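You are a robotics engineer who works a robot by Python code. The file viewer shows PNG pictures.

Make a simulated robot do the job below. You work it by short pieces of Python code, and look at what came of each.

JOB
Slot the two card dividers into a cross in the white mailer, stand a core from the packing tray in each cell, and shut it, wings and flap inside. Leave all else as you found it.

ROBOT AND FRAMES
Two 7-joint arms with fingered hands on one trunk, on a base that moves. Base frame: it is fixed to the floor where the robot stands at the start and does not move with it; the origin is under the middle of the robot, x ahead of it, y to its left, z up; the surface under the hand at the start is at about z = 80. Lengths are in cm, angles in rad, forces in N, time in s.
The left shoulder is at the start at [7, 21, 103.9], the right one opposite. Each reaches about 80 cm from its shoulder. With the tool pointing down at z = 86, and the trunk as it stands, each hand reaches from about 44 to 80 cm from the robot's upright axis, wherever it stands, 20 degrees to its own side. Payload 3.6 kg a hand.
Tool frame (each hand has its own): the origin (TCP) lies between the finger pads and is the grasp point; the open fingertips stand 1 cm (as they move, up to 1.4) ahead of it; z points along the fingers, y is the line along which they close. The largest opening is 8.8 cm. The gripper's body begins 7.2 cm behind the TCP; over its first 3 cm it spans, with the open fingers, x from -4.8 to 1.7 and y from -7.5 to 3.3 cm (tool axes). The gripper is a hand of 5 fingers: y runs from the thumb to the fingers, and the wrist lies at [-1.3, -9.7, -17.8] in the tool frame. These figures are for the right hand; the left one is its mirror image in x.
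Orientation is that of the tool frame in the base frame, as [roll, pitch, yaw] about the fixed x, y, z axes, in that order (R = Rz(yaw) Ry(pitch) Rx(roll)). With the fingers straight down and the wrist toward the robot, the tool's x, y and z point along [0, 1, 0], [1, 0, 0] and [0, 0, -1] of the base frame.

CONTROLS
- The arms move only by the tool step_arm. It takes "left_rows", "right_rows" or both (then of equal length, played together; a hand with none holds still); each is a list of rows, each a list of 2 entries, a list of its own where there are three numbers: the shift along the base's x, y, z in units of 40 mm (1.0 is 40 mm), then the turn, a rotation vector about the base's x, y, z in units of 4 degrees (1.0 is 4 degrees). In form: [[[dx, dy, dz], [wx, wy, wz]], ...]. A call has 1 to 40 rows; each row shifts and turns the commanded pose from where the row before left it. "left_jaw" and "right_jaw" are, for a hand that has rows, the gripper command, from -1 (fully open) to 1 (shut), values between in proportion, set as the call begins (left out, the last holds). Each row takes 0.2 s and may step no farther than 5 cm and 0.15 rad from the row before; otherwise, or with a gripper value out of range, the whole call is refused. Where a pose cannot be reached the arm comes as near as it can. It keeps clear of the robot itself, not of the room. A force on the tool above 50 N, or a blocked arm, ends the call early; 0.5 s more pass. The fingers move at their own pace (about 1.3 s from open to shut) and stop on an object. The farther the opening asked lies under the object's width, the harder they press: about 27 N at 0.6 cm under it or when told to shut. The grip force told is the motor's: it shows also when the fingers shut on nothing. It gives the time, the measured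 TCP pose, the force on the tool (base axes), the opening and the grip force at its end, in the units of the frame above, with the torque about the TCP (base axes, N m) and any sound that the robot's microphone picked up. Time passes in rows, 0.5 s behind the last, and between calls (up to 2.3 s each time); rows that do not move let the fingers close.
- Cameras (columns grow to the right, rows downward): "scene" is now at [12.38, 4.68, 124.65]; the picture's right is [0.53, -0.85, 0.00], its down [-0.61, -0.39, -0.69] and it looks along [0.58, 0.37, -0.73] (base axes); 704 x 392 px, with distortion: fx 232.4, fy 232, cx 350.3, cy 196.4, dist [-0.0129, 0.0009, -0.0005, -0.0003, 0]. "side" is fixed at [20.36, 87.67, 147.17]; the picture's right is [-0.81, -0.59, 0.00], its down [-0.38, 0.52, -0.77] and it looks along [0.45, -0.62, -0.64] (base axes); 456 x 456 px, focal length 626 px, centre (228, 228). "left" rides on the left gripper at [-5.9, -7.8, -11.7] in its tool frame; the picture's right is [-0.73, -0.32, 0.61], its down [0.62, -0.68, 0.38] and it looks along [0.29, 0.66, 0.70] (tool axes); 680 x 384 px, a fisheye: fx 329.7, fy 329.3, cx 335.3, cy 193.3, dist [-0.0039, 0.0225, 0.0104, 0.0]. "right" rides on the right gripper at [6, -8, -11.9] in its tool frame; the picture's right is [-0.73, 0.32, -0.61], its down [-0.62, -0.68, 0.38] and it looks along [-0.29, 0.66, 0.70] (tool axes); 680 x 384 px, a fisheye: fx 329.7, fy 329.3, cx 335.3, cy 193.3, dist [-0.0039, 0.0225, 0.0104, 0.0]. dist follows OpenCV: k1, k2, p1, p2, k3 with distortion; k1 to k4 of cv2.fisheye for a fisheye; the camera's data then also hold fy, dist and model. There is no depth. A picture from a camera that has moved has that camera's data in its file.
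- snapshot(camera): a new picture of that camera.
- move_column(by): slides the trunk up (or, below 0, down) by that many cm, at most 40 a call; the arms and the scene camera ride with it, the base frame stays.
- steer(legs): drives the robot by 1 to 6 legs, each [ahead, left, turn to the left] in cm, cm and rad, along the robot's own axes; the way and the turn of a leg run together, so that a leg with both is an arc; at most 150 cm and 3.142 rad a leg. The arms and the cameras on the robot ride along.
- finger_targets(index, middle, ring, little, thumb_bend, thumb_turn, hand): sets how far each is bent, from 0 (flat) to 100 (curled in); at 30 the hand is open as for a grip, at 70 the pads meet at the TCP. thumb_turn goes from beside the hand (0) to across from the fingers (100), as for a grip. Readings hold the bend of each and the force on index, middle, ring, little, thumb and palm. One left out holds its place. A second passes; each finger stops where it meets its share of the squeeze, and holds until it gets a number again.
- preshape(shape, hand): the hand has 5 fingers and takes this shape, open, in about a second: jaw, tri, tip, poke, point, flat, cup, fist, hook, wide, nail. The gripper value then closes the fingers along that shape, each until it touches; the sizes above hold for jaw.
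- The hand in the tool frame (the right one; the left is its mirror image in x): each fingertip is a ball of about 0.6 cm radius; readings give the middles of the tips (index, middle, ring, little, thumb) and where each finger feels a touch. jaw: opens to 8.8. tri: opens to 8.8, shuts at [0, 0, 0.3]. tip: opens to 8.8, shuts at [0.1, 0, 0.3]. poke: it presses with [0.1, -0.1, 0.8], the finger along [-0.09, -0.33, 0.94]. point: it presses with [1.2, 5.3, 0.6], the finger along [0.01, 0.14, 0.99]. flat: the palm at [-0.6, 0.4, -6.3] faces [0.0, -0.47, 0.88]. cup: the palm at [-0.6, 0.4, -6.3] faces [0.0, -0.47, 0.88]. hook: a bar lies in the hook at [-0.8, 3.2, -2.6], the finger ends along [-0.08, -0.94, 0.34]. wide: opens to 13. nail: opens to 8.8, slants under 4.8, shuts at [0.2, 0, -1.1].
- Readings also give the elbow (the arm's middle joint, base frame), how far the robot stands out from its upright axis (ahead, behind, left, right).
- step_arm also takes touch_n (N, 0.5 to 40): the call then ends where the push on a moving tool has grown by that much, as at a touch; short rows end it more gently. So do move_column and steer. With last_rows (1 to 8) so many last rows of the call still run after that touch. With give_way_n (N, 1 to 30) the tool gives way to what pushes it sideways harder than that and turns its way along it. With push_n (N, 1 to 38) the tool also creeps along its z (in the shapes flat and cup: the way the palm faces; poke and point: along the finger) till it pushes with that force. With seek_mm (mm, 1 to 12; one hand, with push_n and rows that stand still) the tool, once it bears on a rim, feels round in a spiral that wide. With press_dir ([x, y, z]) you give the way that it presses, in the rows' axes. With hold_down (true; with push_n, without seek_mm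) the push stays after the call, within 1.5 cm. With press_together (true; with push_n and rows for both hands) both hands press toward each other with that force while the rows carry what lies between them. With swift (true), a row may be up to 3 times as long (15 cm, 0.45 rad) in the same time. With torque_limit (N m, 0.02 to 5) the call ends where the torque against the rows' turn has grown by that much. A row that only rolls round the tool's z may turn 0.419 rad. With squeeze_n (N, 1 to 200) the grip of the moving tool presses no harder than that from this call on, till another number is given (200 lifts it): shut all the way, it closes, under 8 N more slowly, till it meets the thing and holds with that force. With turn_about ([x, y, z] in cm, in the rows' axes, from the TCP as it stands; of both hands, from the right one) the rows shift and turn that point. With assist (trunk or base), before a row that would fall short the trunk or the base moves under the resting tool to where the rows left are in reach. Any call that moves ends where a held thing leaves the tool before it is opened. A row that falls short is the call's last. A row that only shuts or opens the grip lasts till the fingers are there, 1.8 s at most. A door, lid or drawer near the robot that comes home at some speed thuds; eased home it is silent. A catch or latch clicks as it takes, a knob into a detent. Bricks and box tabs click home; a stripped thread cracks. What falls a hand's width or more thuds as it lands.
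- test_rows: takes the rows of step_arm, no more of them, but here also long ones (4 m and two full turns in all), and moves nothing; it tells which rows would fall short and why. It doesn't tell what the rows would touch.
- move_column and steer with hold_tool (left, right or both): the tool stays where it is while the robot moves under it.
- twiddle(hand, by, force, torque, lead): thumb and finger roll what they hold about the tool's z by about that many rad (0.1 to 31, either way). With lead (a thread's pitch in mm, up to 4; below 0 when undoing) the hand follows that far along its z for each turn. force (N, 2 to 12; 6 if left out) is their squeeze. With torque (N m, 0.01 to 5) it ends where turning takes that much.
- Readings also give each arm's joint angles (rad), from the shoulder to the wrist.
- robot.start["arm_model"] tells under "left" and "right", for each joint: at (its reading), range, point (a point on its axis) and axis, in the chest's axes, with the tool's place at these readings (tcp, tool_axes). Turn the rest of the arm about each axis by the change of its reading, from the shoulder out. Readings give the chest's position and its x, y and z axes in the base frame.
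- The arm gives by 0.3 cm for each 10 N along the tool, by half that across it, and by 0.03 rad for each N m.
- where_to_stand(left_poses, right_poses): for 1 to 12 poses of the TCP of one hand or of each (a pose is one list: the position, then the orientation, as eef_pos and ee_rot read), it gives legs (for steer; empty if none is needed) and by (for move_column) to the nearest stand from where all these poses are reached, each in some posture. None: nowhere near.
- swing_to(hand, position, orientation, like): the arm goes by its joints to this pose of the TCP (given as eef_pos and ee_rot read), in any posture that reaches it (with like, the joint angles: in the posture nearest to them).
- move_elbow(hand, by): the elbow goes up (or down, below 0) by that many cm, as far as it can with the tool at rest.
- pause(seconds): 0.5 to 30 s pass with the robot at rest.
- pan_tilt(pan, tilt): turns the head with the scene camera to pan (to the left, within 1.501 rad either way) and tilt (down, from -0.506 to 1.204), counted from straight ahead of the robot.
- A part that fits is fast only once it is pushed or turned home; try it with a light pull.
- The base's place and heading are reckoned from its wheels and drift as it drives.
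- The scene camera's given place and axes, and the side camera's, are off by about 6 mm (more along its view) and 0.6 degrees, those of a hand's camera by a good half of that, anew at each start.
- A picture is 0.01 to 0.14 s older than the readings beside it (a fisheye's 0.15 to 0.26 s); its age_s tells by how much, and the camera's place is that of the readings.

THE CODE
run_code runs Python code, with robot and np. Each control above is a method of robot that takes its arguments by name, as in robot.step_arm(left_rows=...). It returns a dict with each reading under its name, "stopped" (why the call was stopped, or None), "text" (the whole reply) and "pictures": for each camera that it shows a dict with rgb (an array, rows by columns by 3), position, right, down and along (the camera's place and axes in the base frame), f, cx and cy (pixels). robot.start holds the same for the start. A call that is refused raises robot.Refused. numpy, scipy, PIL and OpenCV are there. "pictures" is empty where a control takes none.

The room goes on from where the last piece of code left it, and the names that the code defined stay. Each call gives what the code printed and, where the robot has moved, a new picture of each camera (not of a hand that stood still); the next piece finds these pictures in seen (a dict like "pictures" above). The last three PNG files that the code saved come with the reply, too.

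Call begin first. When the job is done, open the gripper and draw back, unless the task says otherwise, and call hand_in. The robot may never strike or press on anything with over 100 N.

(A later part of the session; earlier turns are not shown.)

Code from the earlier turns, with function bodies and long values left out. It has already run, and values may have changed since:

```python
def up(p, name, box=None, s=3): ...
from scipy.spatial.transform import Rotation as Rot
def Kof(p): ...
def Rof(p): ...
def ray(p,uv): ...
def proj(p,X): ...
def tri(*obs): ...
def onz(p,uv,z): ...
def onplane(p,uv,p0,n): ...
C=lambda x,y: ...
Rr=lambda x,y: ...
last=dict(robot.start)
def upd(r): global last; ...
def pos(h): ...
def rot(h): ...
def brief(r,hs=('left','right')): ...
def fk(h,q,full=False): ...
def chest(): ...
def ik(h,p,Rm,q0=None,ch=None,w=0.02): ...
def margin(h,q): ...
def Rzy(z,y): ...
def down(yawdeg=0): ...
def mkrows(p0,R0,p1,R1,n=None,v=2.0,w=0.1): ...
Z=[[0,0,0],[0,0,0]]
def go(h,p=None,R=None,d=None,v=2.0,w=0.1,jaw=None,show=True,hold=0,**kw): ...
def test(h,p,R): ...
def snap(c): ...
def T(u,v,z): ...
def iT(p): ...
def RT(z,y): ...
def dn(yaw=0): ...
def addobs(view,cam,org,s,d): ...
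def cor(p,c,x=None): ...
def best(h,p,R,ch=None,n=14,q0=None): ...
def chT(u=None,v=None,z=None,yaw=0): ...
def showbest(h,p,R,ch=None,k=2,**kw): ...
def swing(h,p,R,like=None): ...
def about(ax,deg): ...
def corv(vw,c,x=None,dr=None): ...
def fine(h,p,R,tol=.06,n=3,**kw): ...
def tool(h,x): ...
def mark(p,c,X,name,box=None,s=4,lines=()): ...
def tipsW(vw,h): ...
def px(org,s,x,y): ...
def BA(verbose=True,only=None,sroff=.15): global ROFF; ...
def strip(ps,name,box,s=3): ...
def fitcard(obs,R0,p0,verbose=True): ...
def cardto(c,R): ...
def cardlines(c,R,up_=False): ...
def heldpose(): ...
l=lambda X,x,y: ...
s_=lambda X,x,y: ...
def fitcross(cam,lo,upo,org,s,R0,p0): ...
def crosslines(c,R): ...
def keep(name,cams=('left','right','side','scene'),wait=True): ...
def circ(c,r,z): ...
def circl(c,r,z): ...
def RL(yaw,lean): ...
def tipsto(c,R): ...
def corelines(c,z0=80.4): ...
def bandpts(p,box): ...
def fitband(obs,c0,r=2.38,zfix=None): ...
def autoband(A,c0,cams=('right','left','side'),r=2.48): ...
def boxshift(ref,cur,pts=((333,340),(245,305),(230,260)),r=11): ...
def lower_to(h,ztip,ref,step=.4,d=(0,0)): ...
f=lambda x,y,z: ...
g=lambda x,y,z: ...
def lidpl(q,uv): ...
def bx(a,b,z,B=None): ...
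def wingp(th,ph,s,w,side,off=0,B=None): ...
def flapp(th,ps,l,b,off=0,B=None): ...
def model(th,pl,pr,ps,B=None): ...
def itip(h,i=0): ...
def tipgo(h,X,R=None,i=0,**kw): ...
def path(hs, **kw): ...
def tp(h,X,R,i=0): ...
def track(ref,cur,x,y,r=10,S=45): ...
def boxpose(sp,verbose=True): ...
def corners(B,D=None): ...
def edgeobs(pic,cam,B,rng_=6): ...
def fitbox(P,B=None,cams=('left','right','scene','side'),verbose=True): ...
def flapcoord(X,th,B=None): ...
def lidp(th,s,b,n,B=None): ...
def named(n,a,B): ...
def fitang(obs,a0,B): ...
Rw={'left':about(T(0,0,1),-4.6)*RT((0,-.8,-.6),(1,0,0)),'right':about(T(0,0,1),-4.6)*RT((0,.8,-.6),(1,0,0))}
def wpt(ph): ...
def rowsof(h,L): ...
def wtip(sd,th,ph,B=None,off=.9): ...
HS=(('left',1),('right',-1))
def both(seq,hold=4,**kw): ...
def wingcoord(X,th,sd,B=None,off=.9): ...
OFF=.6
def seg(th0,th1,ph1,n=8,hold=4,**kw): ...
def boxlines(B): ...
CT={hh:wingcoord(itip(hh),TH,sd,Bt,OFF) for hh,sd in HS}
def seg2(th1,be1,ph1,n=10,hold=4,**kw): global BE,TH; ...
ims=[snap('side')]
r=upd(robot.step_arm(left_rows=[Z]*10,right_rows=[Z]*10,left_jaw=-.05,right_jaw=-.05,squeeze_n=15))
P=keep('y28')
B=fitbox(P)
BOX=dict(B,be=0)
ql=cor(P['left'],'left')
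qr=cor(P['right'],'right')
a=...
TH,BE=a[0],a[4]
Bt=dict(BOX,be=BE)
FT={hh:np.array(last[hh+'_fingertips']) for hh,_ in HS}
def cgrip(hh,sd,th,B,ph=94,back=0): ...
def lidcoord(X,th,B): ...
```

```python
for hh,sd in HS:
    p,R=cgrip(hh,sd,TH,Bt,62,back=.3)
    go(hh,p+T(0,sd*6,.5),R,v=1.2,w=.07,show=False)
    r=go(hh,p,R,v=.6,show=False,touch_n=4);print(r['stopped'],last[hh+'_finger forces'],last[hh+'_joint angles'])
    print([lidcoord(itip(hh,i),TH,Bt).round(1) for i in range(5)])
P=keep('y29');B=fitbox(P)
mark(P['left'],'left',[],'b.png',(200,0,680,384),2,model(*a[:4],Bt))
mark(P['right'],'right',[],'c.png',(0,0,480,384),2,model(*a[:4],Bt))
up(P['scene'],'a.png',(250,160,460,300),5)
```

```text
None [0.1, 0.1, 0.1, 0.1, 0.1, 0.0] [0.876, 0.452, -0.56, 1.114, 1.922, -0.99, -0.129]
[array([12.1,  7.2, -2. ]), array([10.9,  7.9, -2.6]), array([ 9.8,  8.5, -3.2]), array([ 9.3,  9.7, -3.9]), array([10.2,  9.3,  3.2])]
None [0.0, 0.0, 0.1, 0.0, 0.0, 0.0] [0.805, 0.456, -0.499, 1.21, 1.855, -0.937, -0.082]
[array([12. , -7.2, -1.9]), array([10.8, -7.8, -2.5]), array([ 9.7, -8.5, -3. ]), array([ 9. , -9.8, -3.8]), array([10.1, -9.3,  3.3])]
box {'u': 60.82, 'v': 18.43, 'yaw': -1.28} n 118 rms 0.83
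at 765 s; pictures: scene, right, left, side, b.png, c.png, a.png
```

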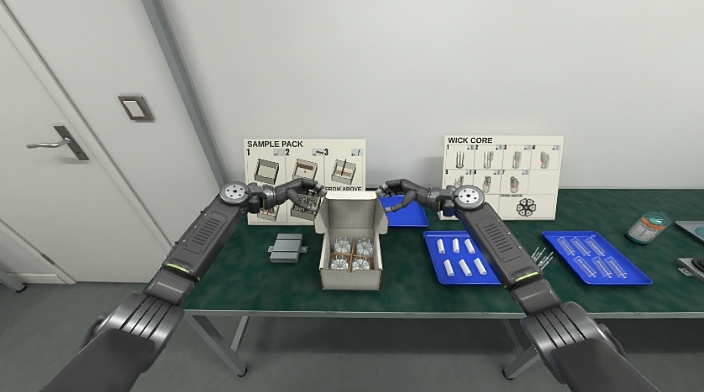

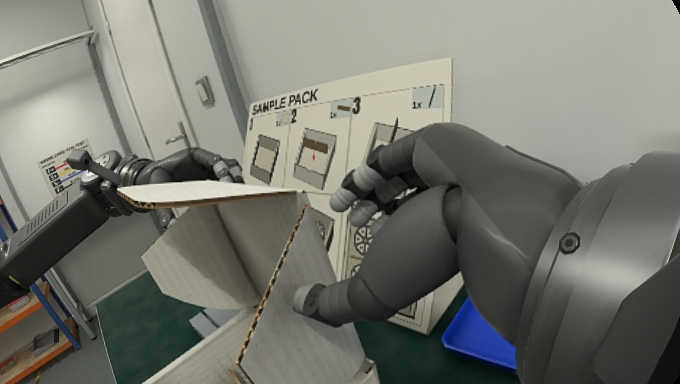

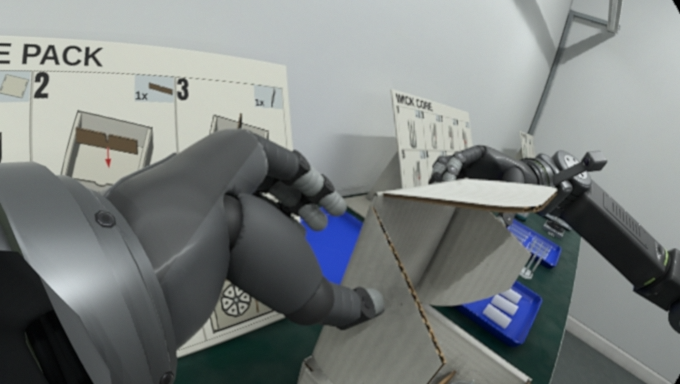

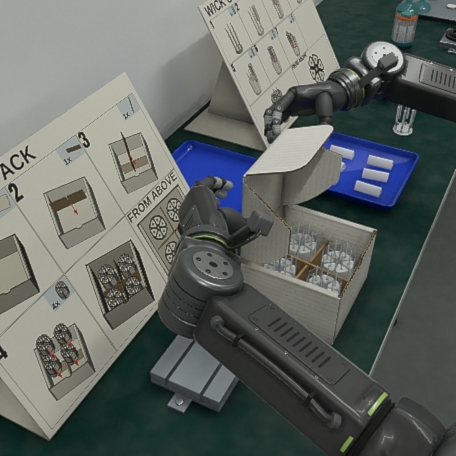

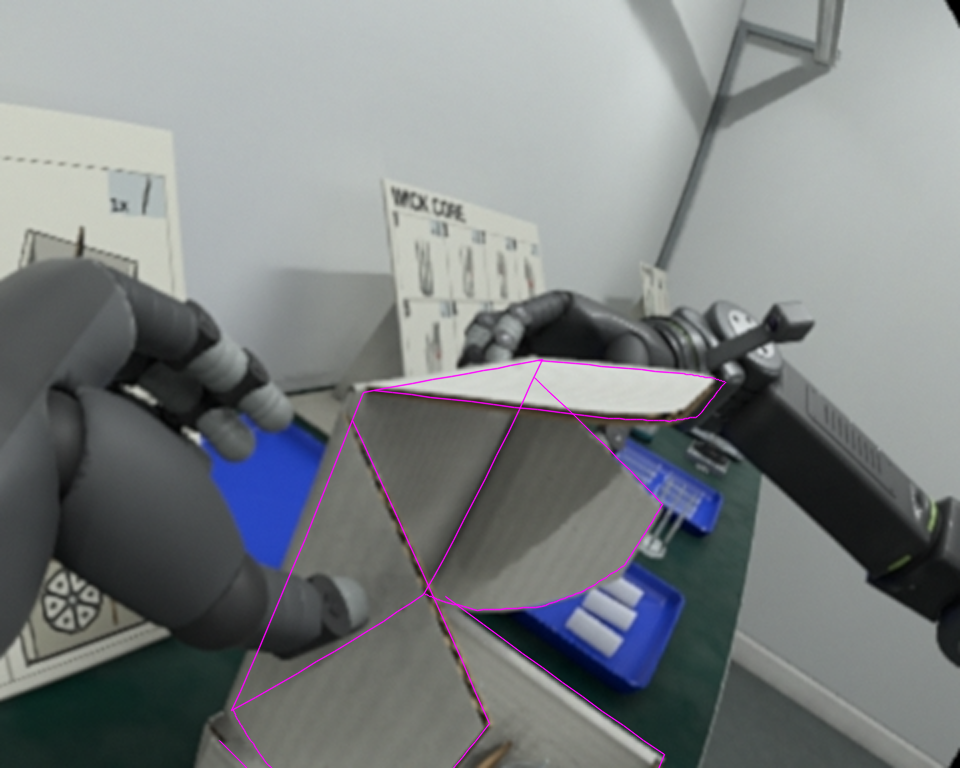

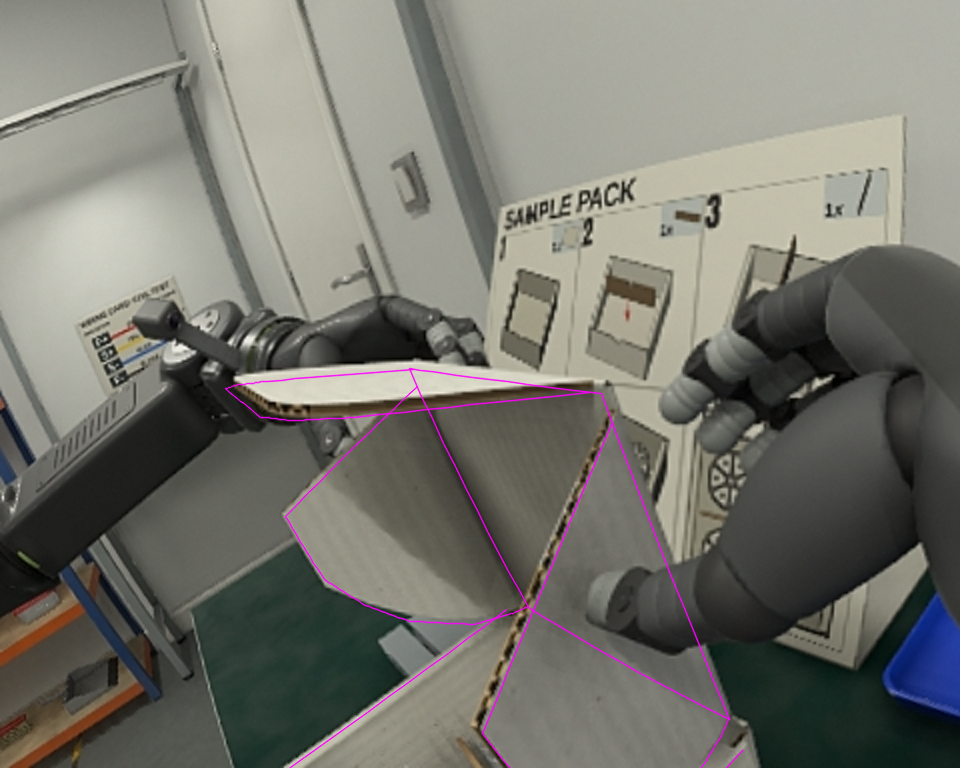

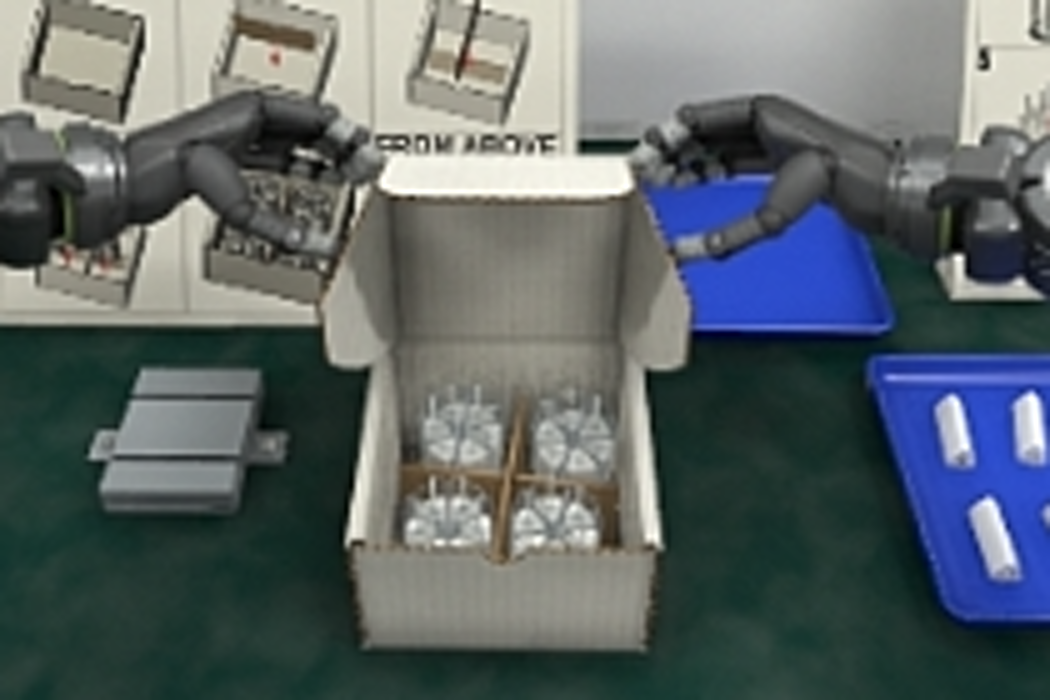

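```python
BOX=dict(u=60.86,v=18.39,yaw=-1.1,be=0);Bt=dict(BOX,be=BE)
def cg(seq,hold=4,**kw):
    r=path({hh:[cgrip(hh,sd,th,dict(BOX,be=be),ph) for th,be,ph in seq+[seq[-1]]*hold] for hh,sd in HS},**kw)
    if r['stopped']: print(r['stopped']);return r
    print(np.round(seq[-1],1),'L',iT(np.array(r['left_mean force'])),r['left_finger forces'],'R',iT(np.array(r['right_mean force'])),r['right_finger forces'])
    return r
r=cg([(TH,BE,p) for p in np.linspace(64,92.5,14)],touch_n=6)
P=keep('y30');B=fitbox(P)
mark(P['left'],'left',[],'b.png',(200,0,680,384),2,model(TH,93,93,67,Bt))
mark(P['right'],'right',[],'c.png',(0,0,480,384),2,model(TH,93,93,67,Bt))
up(P['scene'],'a.png',(290,165,410,300),7)
```

```text
[88.8  5.3 92.5] L [ 0.4   1.2  -0.54] [0.1, 0.0, 0.1, 0.0, 1.2, 0.1] R [-0.03 -1.14 -0.36] [0.0, 0.0, 0.1, 0.0, 1.3, 0.0]
box {'u': 60.83, 'v': 18.35, 'yaw': -1.26} n 113 rms 0.91
at 770 s; pictures: scene, right, left, side, b.png, c.png, a.png
```

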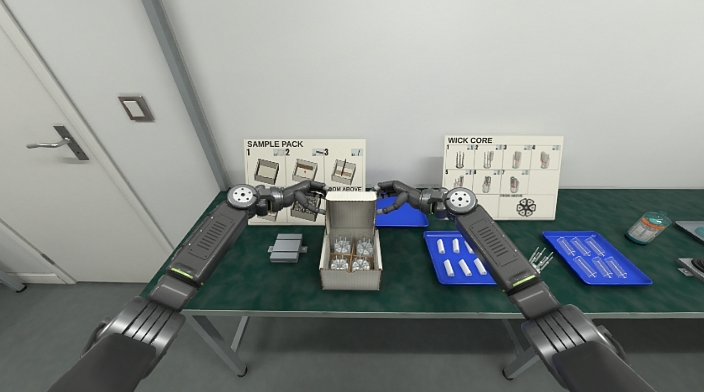

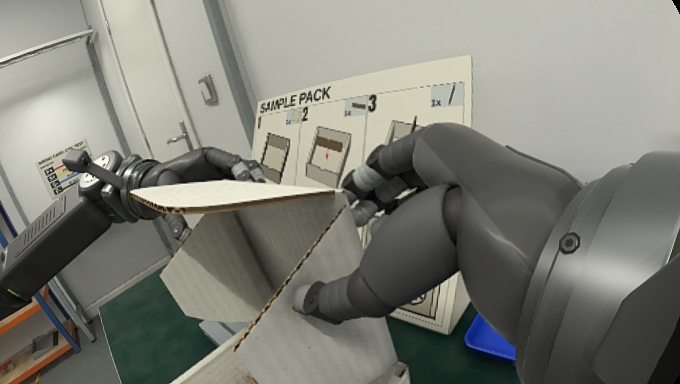

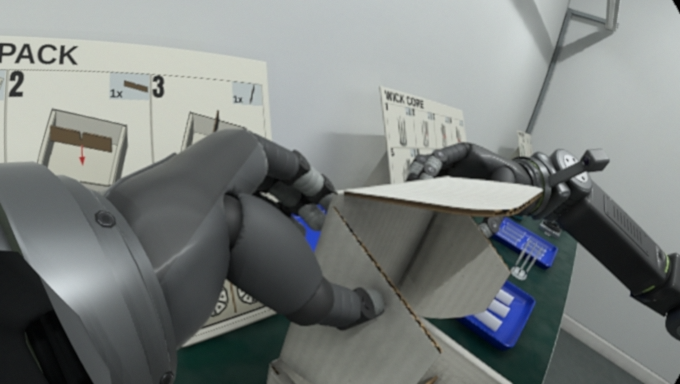

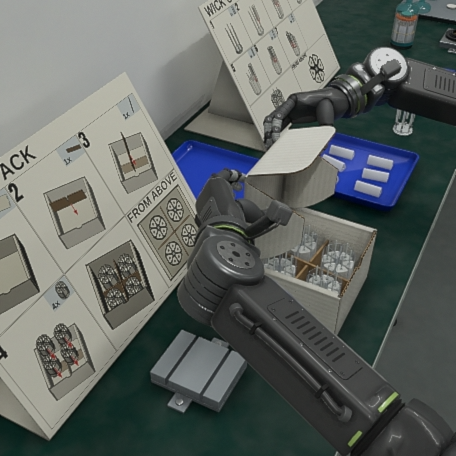

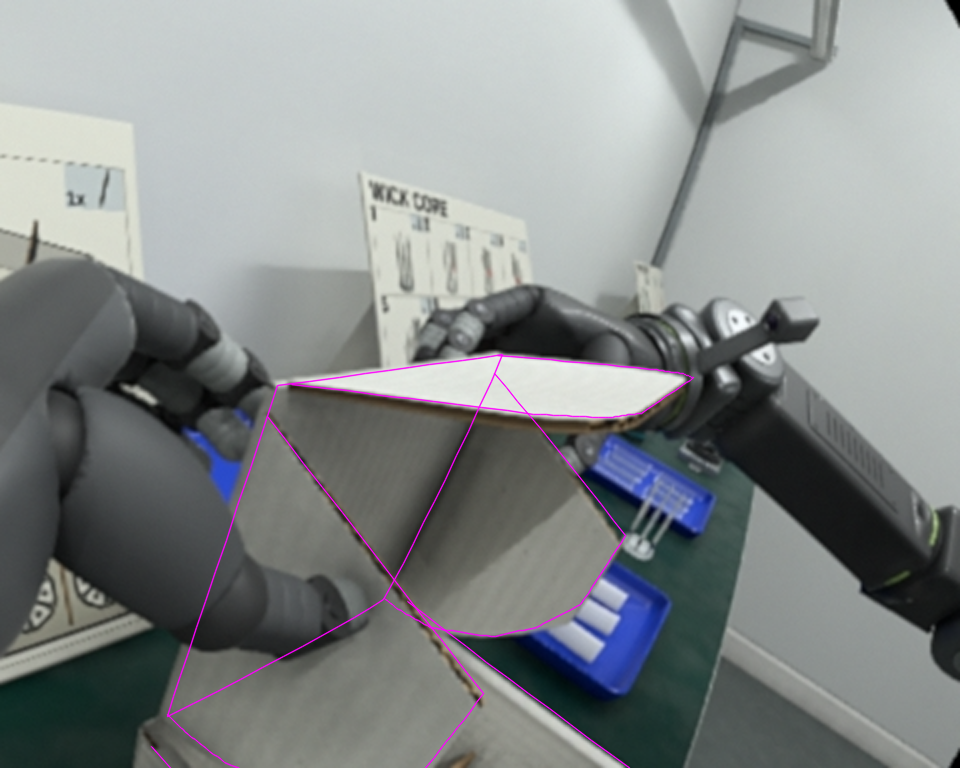

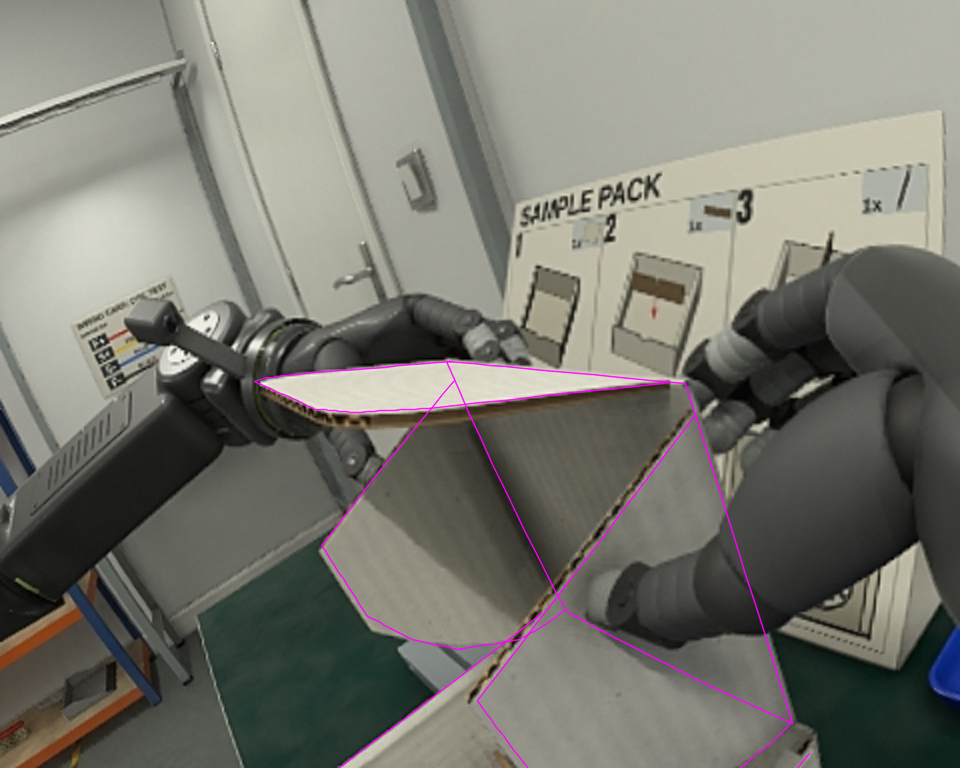

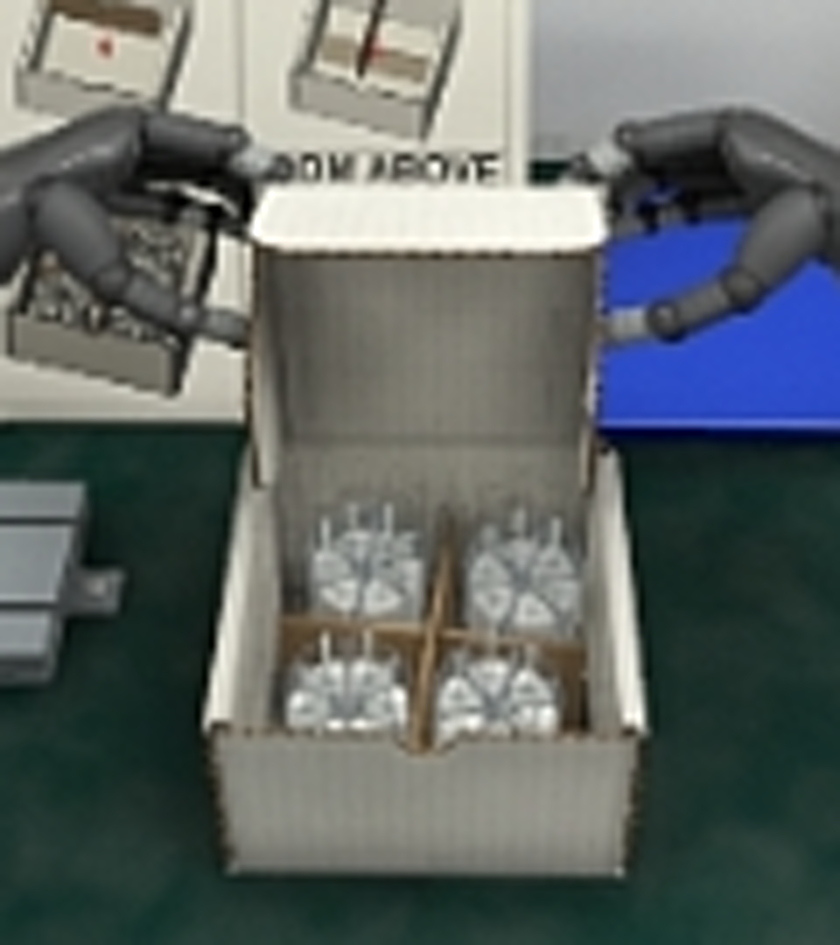

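```python
r=cg([(TH+(79-TH)*t,BE*(1-t)+.5*t,93.5) for t in np.linspace(0,1,11)[1:]],touch_n=5);ims=[snap('side')];B=fitbox({c:snap(c) for c in('scene','side')})
if not r['stopped'] and abs(B['u']-BOX['u'])<.8: 
    r=cg([(th,.5,93.5) for th in np.linspace(79,66,11)[1:]],touch_n=5);TH=66
else: TH=79
BE=.5
P=keep('y31');B=fitbox(P);ims.append(P['side'])
strip(ims,'a.png',(200,110,400,360),3)
mark(P['left'],'left',[],'b.png',(200,0,680,384),2,model(TH,93,93,67,B))
mark(P['right'],'right',[],'c.png',(0,0,480,384),2,model(TH,93,93,67,B))
```

```text
[79.   0.5 93.5] L [0.34 1.48 0.19] [0.0, 0.1, 0.0, 0.0, 1.1, 0.0] R [ 0.3  -1.09 -0.1 ] [0.0, 0.1, 0.1, 0.1, 1.2, 0.0]
box {'u': 60.68, 'v': 18.48, 'yaw': -0.74} n 87 rms 0.46
[66.   0.5 93.5] L [0.49 0.86 0.  ] [0.1, 0.1, 0.0, 0.0, 0.9, 0.0] R [ 0.3  -1.52  0.31] [1.2, 0.1, 0.0, 0.1, 1.1, 0.0]
box {'u': 60.31, 'v': 18.33, 'yaw': -1.75} n 110 rms 0.76
at 777 s; pictures: scene, right, left, side, a.png, b.png, c.png
```

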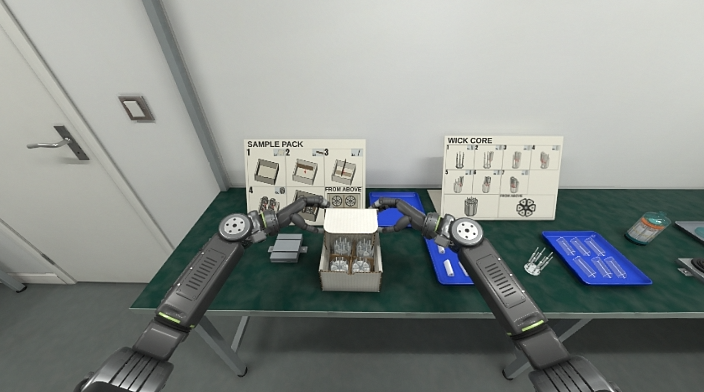

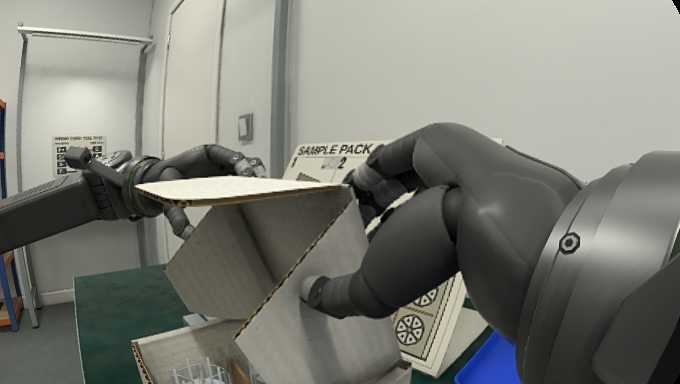

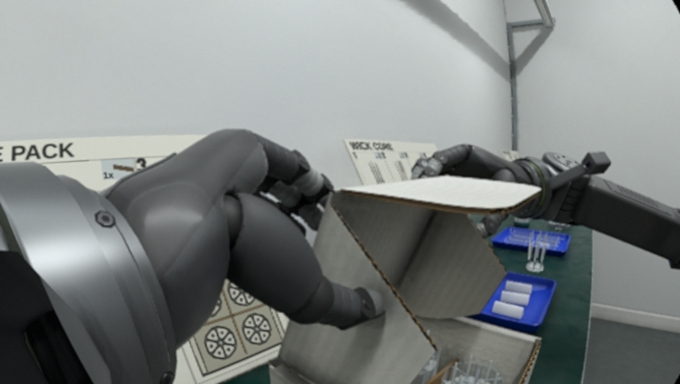

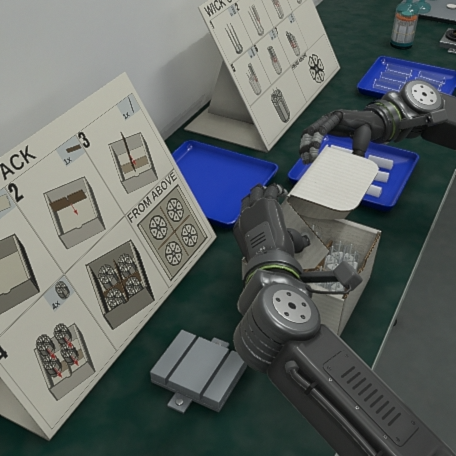

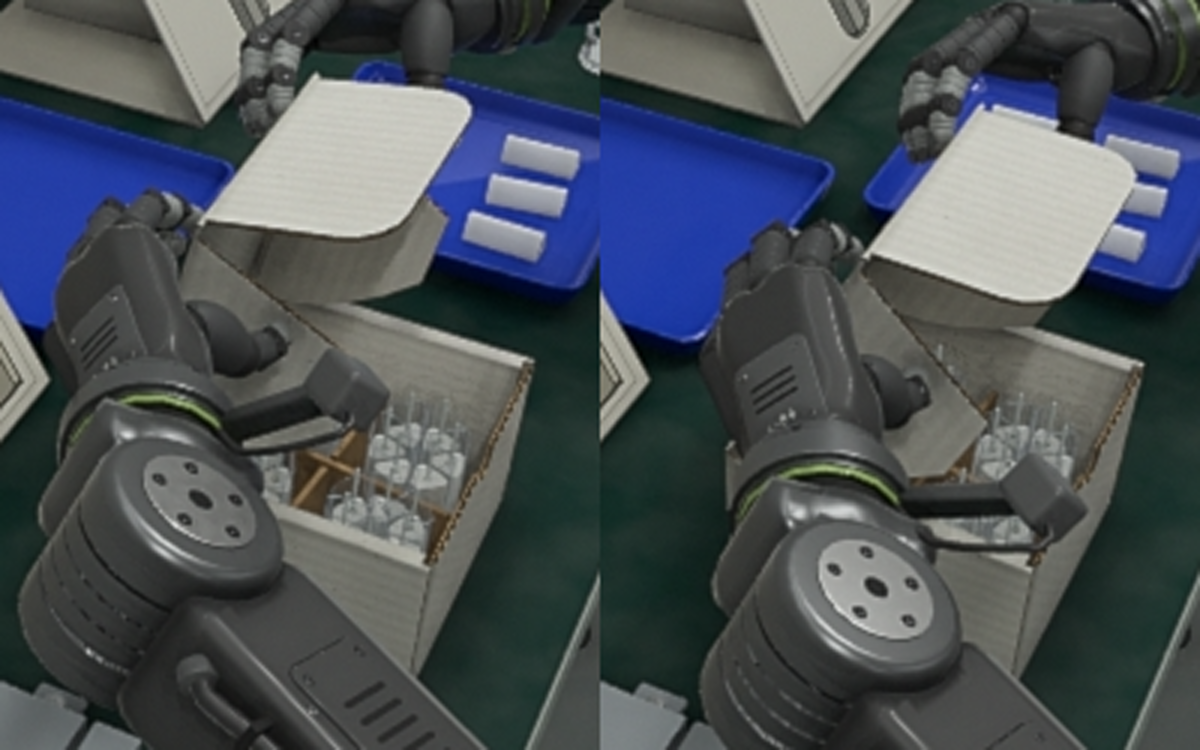

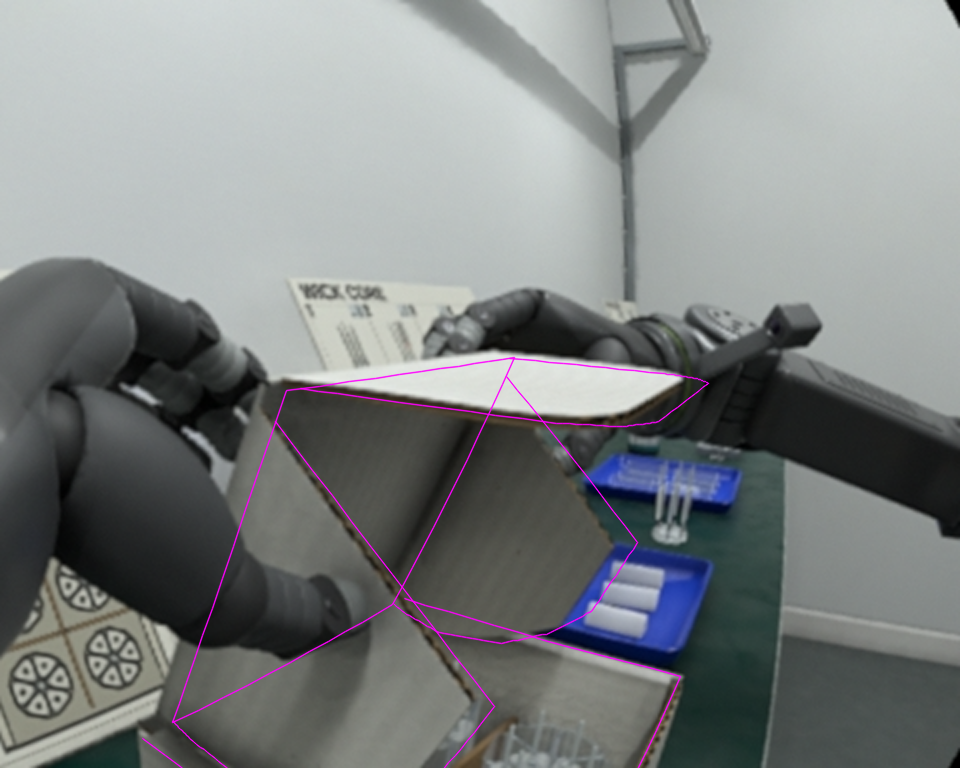

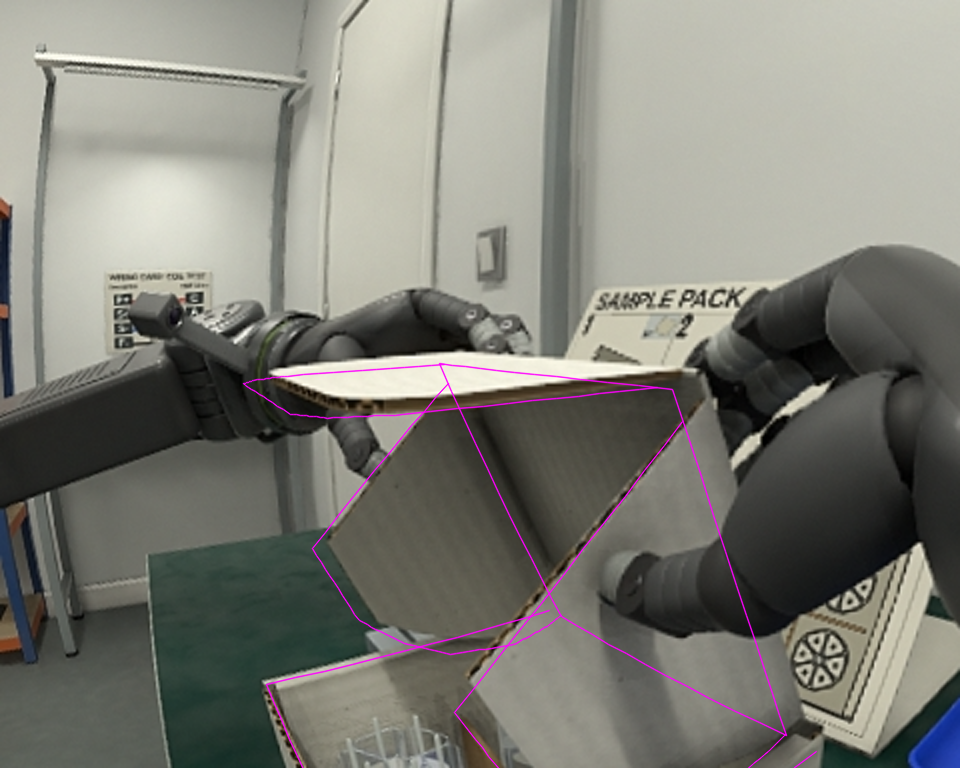

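```python
print(last['left_fingertips'],last['right_fingertips'],last['right_bend'],last['left_bend'])
Bold=dict(BOX);Bn=dict(u=60.4,v=18.35,yaw=-1.5,be=0)
def cg2(th0,th1,B0_,B1_,n=10,hold=4,**kw):
    Ls={hh:[cgrip(hh,sd,th0+(th1-th0)*t,{k:B0_[k]*(1-t)+B1_[k]*t for k in B1_},92.5) for t in list(np.linspace(0,1,n+1)[1:])+[1]*hold] for hh,sd in HS}
    r=path(Ls,**kw)
    if r['stopped']: print(r['stopped']);return r
    print(th1,'L',iT(np.array(r['left_mean force'])),r['left_finger forces'],'R',iT(np.array(r['right_mean force'])),r['right_finger forces']);return r
r=cg2(66,57,Bold,Bn,touch_n=5);ims=[snap('side')];BOX=Bn;B=fitbox({c:snap(c) for c in('scene','side')});TH=57
if not r['stopped'] and abs(B['u']-BOX['u'])<.8: 
    r=cg2(57,48,Bn,dict(B,be=0),touch_n=5);TH=48
P=keep('y32');B=fitbox(P);ims.append(P['side'])
strip(ims,'a.png',(200,110,400,360),3)
mark(P['left'],'left',[],'b.png',(200,0,680,384),2,model(TH,91,91,67,B))
mark(P['right'],'right',[],'c.png',(0,0,480,384),2,model(TH,91,91,67,B))
```

```text
[[-0.52, 2.9, 0.34], [0.91, 2.94, 0.21], [2.33, 3.01, -0.01], [3.48, 3.23, -1.0], [0.0, -2.99, 0.31]] [[0.5, 2.92, 0.36], [-0.87, 2.51, 0.34], [-2.36, 2.2, 0.03], [-3.61, 2.34, -1.01], [-0.01, -2.48, 0.2]] [49.0, 53.0, 56.0, 56.0, 52.0, 100.0] [49.0, 49.0, 49.0, 48.0, 47.0, 100.0]
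57 L [0.15 0.77 0.42] [0.5, 0.0, 0.1, 0.0, 1.0, 0.1] R [ 0.35 -1.28  0.3 ] [0.6, 0.0, 0.0, 0.0, 1.2, 0.1]
box {'u': 60.32, 'v': 18.13, 'yaw': -2.85} n 78 rms 0.71
48 L [-0.04  0.94  0.4 ] [0.3, 0.0, 0.0, 0.1, 0.7, 0.0] R [ 0.6  -0.78  0.49] [0.9, 0.1, 0.0, 0.0, 0.8, 0.1]
box {'u': 60.14, 'v': 18.2, 'yaw': -2.76} n 89 rms 0.86
at 784 s; pictures: scene, right, left, side, a.png, b.png, c.png
```

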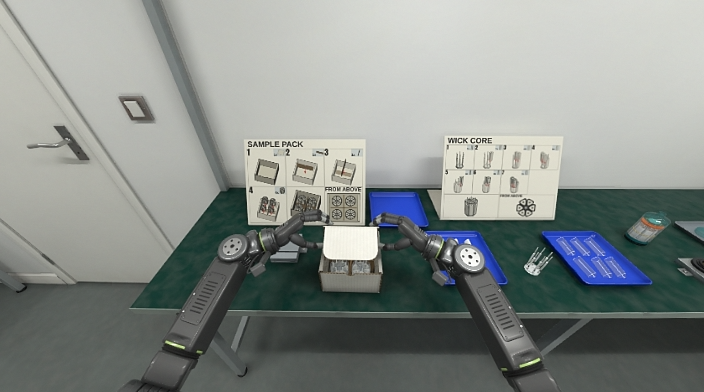

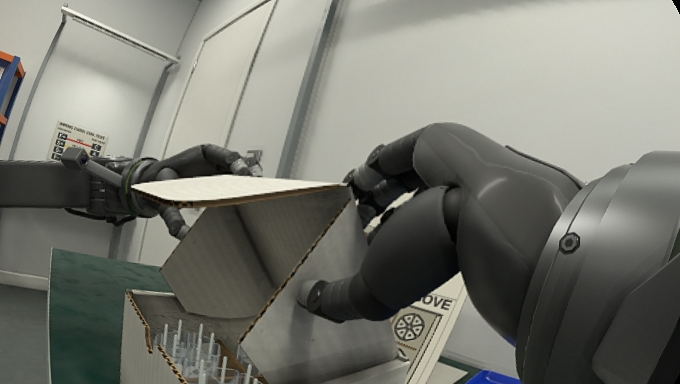

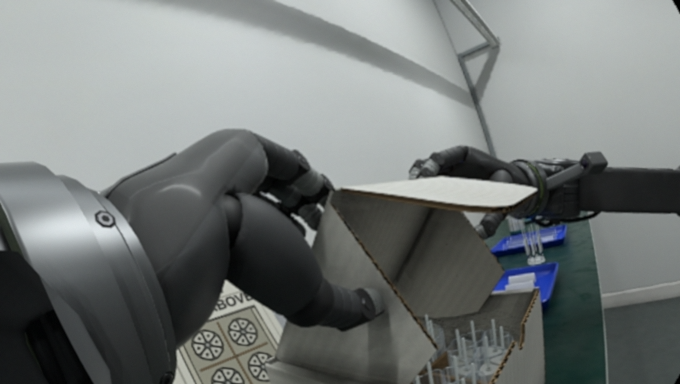

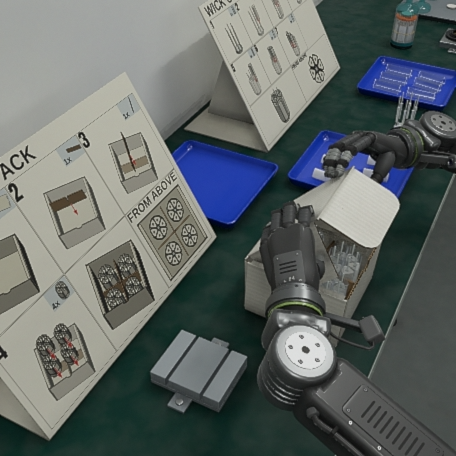

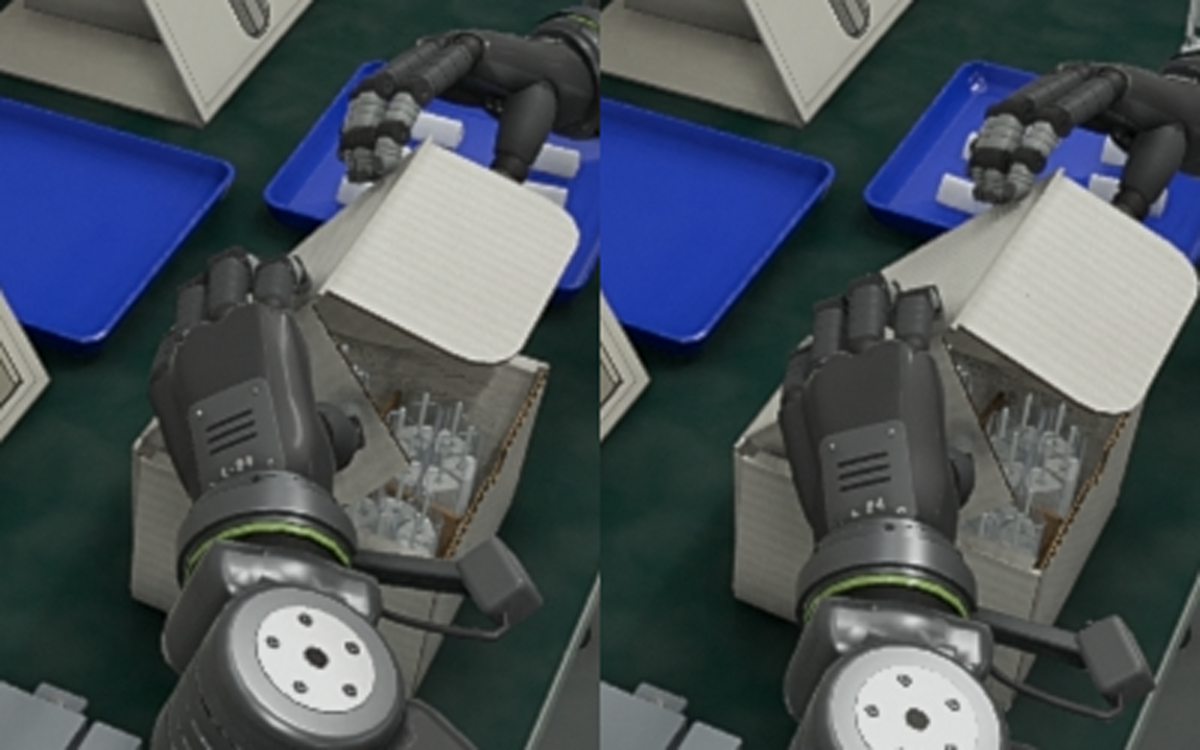

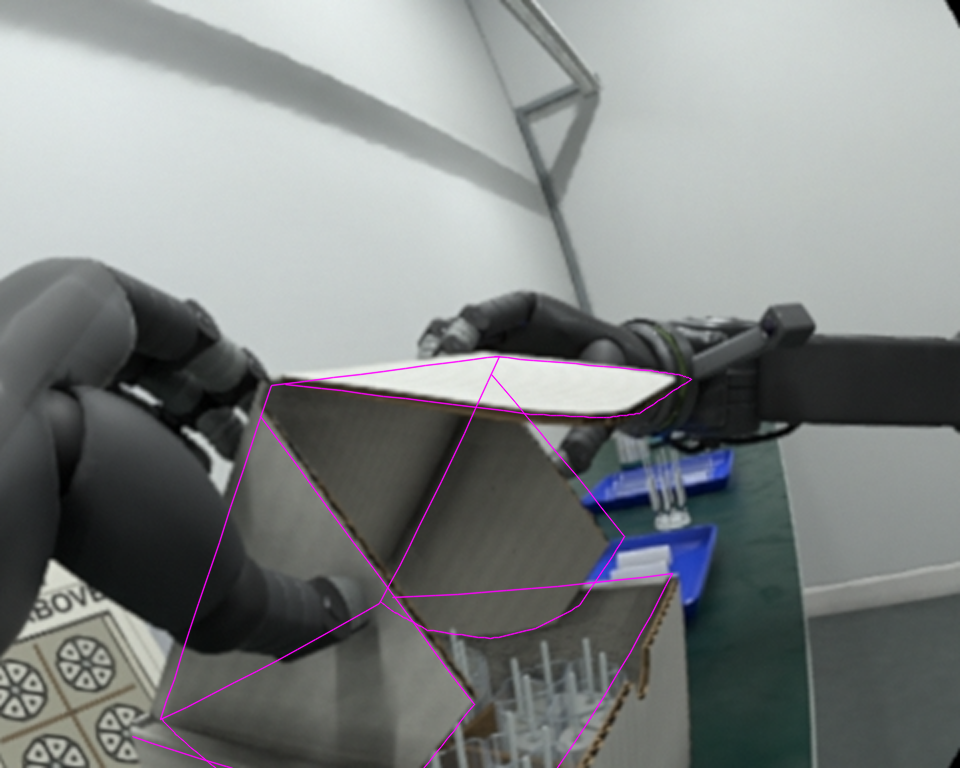

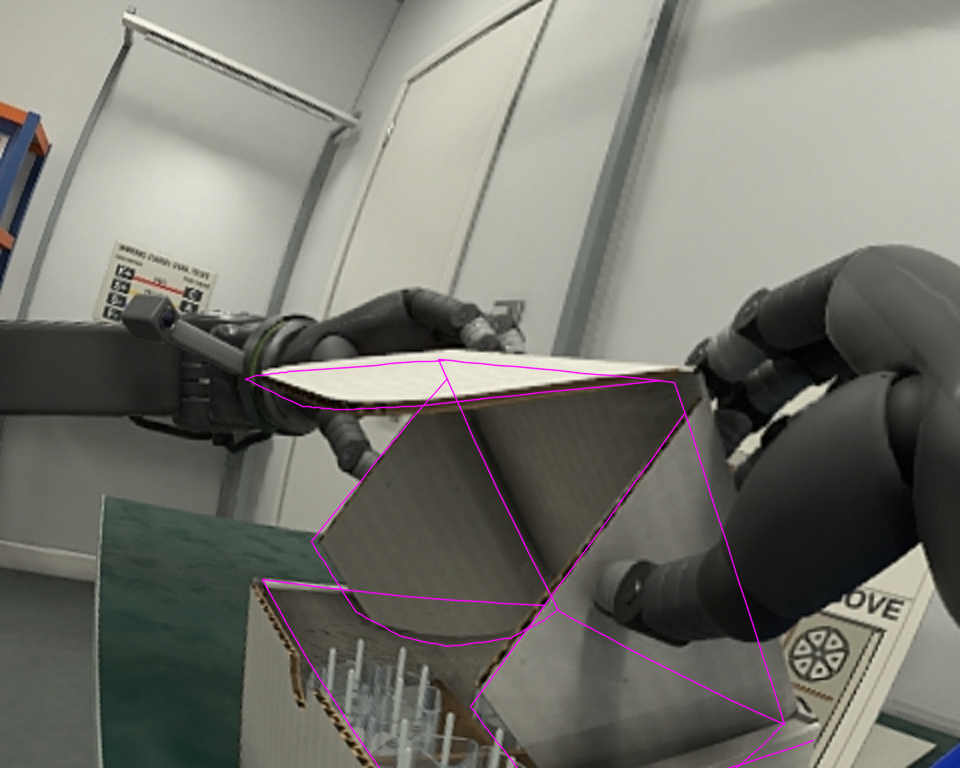

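```python
BOX=dict(B,be=0)
r=cg2(48,41,BOX,BOX,touch_n=5)
def sh(hh,sd,th,out):
    p,R=cgrip(hh,sd,th,BOX,92.5);return p+T(0,sd*out,0),R
r=path({hh:[sh(hh,sd,41,o) for o in (.2,.4,.6,.8,.9,.9,.9,.9,.9)] for hh,sd in HS});print('L',iT(np.array(r['left_mean force'])),r['left_finger forces'],'R',iT(np.array(r['right_mean force'])),r['right_finger forces'])
ims=[snap('side')];prev=41
for th in (46,52,58):
    r=path({hh:[sh(hh,sd,t,.9) for t in list(np.linspace(prev,th,5)[1:])+[th]*4] for hh,sd in HS});prev=th
    print(th,'L',iT(np.array(r['left_mean force'])),r['left_finger forces'],'R',iT(np.array(r['right_mean force'])),r['right_finger forces']);ims.append(snap('side'))
P=keep('y33');B=fitbox(P)
strip(ims,'a.png',(220,130,400,360),2)
mark(P['left'],'left',[],'b.png',(200,0,680,384),2,model(50,89,89,67,B))
mark(P['right'],'right',[],'c.png',(0,0,480,384),2,model(50,89,89,67,B))
```

```text
41 L [0.92 0.43 1.29] [2.4, 0.0, 0.0, 0.0, 0.8, 0.0] R [-0.13 -0.65  0.46] [0.0, 0.0, 0.1, 0.0, 1.0, 0.0]
L [ 0.04  0.23 -0.01] [0.1, 0.1, 0.0, 0.0, 0.0, 0.0] R [0.62 0.3  0.21] [0.8, 0.0, 0.1, 0.1, 0.0, 0.0]
46 L [ 0.1  -0.05 -0.31] [0.0, 0.1, 0.0, 0.0, 0.1, 0.1] R [ 0.32 -0.05  0.05] [0.0, 0.0, 0.0, 0.0, 0.0, 0.0]
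52 L [ 0.18  0.03 -0.37] [0.0, 0.2, 0.0, 0.0, 0.1, 0.0] R [-0.02 -0.06  0.14] [0.1, 0.1, 0.1, 0.0, 0.0, 0.0]
58 L [-0.04 -0.02 -0.11] [0.0, 0.0, 0.0, 0.0, 0.0, 0.0] R [0.41 0.09 0.16] [0.0, 0.1, 0.0, 0.0, 0.0, 0.0]
box {'u': 60.3, 'v': 18.59, 'yaw': -1.08} n 95 rms 0.90
at 795 s; pictures: scene, right, left, side, a.png, b.png, c.png
```

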